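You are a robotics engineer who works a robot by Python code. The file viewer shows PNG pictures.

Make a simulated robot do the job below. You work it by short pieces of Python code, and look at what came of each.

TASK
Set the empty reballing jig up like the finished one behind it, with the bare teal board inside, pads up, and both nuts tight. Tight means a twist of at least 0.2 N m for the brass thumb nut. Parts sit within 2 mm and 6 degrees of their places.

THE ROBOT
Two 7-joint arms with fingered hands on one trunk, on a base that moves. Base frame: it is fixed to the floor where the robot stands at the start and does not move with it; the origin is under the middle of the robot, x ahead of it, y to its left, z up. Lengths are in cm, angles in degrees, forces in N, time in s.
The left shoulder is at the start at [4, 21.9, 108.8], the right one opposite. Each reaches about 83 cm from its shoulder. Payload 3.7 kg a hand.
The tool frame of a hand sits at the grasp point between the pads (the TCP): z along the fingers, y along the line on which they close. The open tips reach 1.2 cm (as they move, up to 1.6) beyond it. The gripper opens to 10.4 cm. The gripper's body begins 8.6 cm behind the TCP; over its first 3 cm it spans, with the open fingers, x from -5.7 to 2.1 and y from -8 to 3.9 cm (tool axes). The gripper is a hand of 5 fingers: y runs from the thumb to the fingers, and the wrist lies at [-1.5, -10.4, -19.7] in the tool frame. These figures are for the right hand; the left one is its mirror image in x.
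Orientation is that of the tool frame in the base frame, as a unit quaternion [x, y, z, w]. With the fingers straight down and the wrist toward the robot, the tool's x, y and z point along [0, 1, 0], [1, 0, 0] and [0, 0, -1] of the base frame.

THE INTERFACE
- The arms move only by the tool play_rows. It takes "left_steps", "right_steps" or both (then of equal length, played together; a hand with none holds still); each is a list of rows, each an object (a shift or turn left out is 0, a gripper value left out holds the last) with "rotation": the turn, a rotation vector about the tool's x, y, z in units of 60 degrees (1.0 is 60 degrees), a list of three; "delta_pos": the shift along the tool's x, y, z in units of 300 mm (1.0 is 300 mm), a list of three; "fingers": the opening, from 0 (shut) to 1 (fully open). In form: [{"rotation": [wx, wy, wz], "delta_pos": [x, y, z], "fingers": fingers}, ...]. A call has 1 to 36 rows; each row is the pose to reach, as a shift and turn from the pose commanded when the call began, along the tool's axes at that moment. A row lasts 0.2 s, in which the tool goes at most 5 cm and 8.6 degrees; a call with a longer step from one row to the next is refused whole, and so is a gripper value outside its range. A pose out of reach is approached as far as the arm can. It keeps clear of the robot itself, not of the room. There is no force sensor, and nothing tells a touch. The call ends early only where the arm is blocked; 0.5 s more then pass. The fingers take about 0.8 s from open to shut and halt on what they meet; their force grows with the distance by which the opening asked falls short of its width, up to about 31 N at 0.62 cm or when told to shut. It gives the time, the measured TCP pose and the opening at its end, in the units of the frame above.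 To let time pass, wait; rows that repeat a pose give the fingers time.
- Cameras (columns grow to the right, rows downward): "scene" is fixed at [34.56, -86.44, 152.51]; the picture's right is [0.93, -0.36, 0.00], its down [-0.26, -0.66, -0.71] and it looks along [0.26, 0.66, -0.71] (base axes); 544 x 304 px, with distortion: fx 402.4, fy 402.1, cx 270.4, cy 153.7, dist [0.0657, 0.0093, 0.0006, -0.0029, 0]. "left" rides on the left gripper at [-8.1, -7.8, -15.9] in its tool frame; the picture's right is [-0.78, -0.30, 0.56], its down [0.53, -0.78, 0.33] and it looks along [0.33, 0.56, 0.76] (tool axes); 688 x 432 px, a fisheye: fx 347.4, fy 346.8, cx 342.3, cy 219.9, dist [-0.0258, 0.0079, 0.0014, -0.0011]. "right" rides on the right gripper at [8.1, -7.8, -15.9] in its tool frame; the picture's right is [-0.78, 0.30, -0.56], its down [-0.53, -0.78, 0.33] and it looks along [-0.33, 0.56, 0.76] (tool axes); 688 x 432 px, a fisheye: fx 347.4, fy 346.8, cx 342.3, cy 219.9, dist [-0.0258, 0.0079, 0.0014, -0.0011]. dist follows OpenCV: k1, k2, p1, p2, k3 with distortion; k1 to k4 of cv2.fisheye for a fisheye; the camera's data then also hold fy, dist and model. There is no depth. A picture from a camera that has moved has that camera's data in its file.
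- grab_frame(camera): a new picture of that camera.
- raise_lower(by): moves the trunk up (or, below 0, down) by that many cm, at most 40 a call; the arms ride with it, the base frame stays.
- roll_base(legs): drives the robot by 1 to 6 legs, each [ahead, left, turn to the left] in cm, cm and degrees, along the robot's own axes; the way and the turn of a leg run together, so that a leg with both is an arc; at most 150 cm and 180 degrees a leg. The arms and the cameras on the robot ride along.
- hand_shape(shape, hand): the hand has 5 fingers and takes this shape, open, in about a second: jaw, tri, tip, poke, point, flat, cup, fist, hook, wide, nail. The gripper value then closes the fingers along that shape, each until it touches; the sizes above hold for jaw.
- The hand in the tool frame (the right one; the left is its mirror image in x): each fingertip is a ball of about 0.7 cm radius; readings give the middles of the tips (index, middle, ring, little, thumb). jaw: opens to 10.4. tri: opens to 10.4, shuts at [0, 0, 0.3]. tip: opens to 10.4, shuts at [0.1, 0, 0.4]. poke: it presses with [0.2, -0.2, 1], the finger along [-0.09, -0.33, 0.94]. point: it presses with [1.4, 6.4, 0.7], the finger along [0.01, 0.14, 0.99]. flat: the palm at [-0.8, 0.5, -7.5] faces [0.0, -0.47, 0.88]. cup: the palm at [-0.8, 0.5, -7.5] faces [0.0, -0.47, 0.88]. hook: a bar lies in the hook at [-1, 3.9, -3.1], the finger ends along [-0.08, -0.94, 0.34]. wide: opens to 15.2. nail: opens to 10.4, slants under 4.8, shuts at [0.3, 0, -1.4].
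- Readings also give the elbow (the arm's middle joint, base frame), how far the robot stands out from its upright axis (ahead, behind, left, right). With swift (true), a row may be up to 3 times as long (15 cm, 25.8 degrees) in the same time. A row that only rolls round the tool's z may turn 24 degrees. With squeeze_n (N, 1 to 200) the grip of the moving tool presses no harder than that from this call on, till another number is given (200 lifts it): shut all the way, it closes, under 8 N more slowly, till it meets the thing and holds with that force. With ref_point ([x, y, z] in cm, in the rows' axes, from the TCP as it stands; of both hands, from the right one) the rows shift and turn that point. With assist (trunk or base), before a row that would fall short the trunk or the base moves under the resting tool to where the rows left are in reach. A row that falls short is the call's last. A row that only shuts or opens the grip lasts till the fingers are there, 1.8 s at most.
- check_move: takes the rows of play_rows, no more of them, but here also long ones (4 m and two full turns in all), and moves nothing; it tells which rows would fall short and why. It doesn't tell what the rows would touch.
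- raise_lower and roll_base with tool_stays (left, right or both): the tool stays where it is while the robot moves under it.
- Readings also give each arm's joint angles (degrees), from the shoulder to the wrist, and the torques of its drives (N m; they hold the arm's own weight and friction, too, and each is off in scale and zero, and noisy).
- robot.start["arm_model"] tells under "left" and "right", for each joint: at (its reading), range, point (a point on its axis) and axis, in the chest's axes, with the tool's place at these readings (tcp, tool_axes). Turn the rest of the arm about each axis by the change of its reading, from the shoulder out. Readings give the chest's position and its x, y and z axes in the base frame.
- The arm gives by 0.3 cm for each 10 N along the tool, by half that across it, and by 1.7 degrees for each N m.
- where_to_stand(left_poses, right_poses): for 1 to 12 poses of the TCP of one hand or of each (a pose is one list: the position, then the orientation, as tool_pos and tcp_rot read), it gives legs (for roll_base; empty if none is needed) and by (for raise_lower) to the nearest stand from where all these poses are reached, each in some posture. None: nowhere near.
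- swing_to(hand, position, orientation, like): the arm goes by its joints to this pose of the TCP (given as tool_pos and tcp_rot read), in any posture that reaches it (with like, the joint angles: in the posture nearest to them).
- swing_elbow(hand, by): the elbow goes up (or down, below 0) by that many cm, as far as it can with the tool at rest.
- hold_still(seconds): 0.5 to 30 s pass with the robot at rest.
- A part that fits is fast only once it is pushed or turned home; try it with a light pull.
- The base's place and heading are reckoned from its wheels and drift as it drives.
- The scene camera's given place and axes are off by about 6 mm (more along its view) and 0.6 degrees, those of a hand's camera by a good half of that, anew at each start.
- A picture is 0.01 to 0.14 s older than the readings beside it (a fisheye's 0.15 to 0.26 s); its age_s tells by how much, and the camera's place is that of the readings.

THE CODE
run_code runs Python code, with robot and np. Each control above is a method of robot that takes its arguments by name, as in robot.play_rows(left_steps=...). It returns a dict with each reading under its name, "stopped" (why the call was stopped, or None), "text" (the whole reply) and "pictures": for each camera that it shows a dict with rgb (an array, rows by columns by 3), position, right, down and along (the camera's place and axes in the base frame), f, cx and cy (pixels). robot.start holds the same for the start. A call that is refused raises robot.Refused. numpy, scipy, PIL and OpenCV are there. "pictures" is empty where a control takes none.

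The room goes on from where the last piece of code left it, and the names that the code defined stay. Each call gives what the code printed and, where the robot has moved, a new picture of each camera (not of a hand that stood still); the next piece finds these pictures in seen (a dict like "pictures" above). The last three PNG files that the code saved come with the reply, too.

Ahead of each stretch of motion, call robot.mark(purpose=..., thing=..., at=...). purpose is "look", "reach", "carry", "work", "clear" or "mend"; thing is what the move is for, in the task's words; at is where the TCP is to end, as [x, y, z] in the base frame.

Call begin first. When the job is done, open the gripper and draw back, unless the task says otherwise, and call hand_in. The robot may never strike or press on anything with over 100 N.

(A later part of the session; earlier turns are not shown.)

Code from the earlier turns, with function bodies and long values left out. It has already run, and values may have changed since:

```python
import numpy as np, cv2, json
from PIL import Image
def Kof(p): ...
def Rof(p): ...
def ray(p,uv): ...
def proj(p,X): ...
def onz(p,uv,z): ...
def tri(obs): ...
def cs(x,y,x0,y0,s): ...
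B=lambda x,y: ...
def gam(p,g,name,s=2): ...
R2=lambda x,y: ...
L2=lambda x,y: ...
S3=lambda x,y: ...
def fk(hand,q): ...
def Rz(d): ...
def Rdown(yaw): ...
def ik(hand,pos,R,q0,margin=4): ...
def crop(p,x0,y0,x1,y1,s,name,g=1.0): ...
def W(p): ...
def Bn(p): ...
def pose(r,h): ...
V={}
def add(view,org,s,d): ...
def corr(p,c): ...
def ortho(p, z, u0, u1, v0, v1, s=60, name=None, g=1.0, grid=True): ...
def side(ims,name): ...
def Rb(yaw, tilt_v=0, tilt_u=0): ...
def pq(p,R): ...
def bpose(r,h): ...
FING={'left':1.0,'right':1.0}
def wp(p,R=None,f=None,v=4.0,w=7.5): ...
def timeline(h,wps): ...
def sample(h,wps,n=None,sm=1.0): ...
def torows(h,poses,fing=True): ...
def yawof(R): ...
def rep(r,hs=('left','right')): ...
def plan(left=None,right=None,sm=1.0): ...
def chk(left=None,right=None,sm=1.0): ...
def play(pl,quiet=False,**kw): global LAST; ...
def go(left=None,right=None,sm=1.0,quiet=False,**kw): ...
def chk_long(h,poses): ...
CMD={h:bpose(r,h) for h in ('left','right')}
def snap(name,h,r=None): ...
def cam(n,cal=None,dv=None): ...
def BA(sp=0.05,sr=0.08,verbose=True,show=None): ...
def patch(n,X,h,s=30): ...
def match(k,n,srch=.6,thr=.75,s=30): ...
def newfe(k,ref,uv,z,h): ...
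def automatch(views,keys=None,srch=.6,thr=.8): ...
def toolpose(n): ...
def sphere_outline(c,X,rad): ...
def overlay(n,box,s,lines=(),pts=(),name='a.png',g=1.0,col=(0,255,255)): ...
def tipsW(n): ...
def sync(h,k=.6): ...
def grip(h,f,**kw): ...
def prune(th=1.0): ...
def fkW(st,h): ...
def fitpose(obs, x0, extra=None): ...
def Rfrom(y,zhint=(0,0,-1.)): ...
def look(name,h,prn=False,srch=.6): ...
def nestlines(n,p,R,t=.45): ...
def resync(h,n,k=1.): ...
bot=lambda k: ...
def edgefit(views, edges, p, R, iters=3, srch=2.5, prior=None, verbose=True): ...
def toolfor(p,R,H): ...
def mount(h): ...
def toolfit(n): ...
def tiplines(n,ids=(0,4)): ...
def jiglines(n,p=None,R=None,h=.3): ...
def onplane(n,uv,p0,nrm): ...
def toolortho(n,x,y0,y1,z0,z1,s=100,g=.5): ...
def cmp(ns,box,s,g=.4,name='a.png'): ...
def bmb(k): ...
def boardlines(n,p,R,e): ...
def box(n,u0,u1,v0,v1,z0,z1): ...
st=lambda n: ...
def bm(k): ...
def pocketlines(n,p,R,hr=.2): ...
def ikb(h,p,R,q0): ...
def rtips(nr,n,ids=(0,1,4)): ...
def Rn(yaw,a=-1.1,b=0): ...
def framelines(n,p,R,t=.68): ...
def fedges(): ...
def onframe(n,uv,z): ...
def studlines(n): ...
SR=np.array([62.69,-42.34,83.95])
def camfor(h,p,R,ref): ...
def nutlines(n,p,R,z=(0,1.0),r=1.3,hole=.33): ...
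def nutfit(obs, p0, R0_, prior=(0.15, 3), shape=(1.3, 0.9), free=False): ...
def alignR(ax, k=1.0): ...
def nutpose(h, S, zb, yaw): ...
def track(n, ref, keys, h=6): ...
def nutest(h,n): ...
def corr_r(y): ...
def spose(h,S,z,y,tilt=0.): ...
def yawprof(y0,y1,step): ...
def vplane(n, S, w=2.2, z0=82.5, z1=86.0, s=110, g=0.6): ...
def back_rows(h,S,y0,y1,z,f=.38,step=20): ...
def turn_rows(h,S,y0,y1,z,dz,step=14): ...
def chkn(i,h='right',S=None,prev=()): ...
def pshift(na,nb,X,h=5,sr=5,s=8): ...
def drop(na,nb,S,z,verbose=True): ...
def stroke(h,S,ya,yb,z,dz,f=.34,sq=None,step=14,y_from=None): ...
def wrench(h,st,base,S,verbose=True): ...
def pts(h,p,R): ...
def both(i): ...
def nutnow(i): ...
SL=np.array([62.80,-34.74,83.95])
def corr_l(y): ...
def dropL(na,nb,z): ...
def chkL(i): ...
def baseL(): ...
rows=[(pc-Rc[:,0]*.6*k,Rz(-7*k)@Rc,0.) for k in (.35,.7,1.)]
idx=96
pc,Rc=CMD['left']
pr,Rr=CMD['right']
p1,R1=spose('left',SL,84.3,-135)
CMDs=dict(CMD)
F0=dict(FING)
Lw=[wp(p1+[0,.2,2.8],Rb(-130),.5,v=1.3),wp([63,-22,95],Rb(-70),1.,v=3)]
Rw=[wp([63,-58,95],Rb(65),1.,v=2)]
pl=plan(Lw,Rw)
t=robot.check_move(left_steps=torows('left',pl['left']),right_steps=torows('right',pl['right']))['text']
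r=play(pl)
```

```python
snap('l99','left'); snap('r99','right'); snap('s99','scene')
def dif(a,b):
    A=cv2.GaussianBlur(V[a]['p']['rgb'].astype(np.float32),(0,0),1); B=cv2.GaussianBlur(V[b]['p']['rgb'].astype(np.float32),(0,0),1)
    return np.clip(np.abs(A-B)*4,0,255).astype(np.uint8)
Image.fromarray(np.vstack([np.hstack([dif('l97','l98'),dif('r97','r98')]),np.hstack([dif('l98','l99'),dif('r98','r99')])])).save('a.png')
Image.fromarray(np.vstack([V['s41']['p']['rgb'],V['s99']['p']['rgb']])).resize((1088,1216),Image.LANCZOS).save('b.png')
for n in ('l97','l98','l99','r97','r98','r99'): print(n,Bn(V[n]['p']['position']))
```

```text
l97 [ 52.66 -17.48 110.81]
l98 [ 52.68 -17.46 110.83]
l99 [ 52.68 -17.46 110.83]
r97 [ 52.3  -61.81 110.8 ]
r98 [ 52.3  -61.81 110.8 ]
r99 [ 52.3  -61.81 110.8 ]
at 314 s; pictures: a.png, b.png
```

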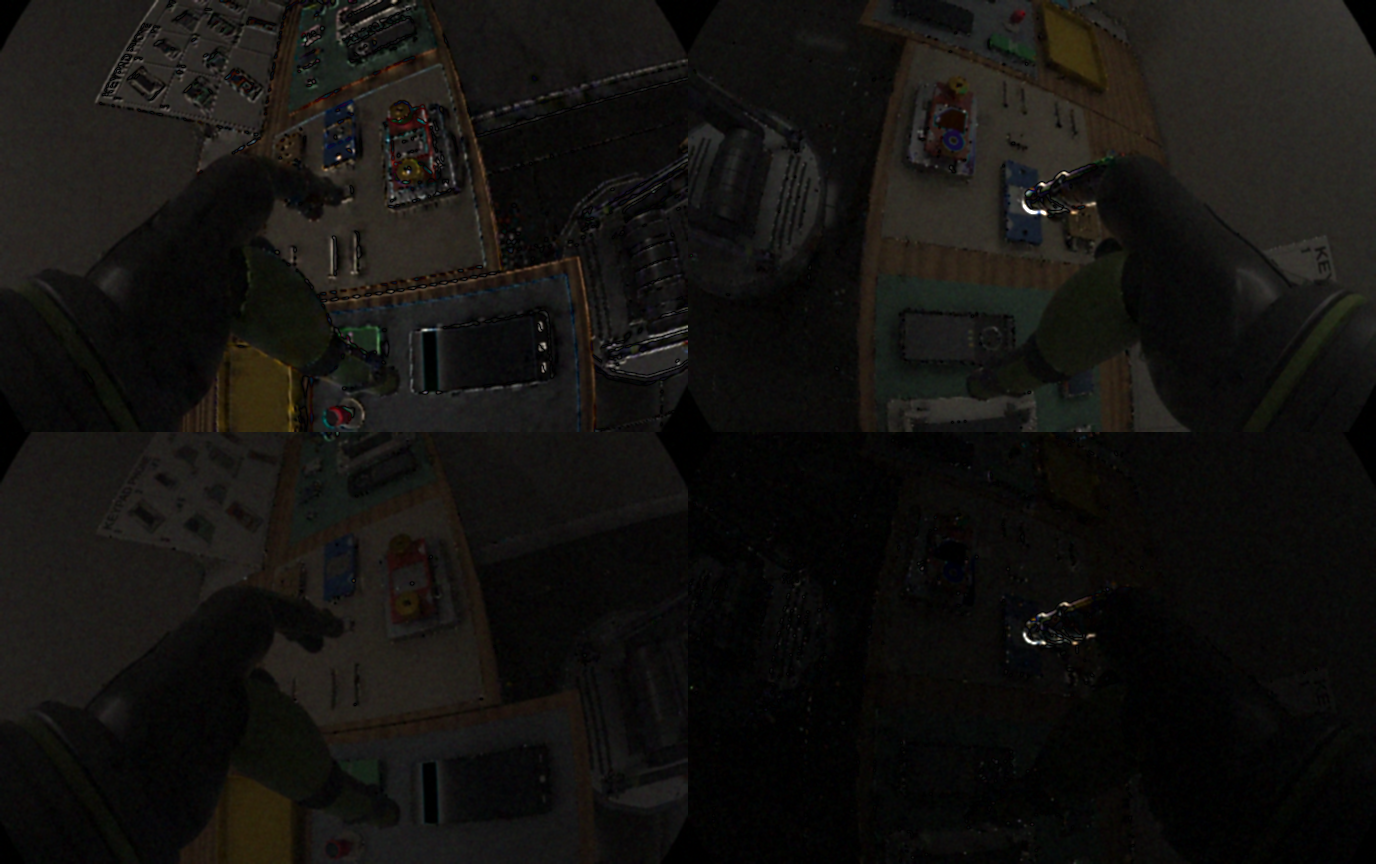

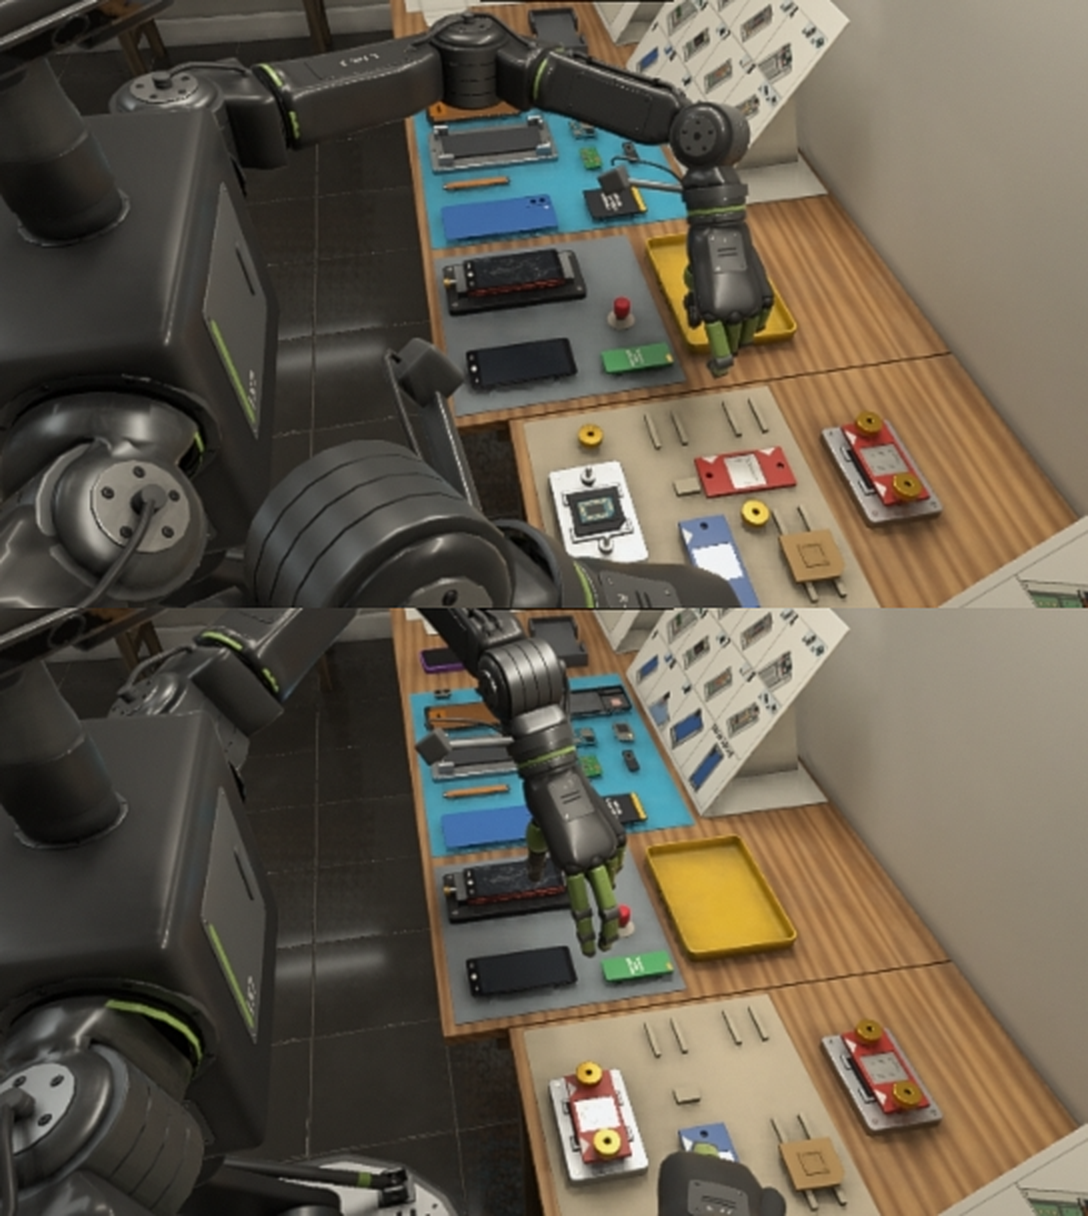

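Request:
hand_in()

```text
Handed in.
```

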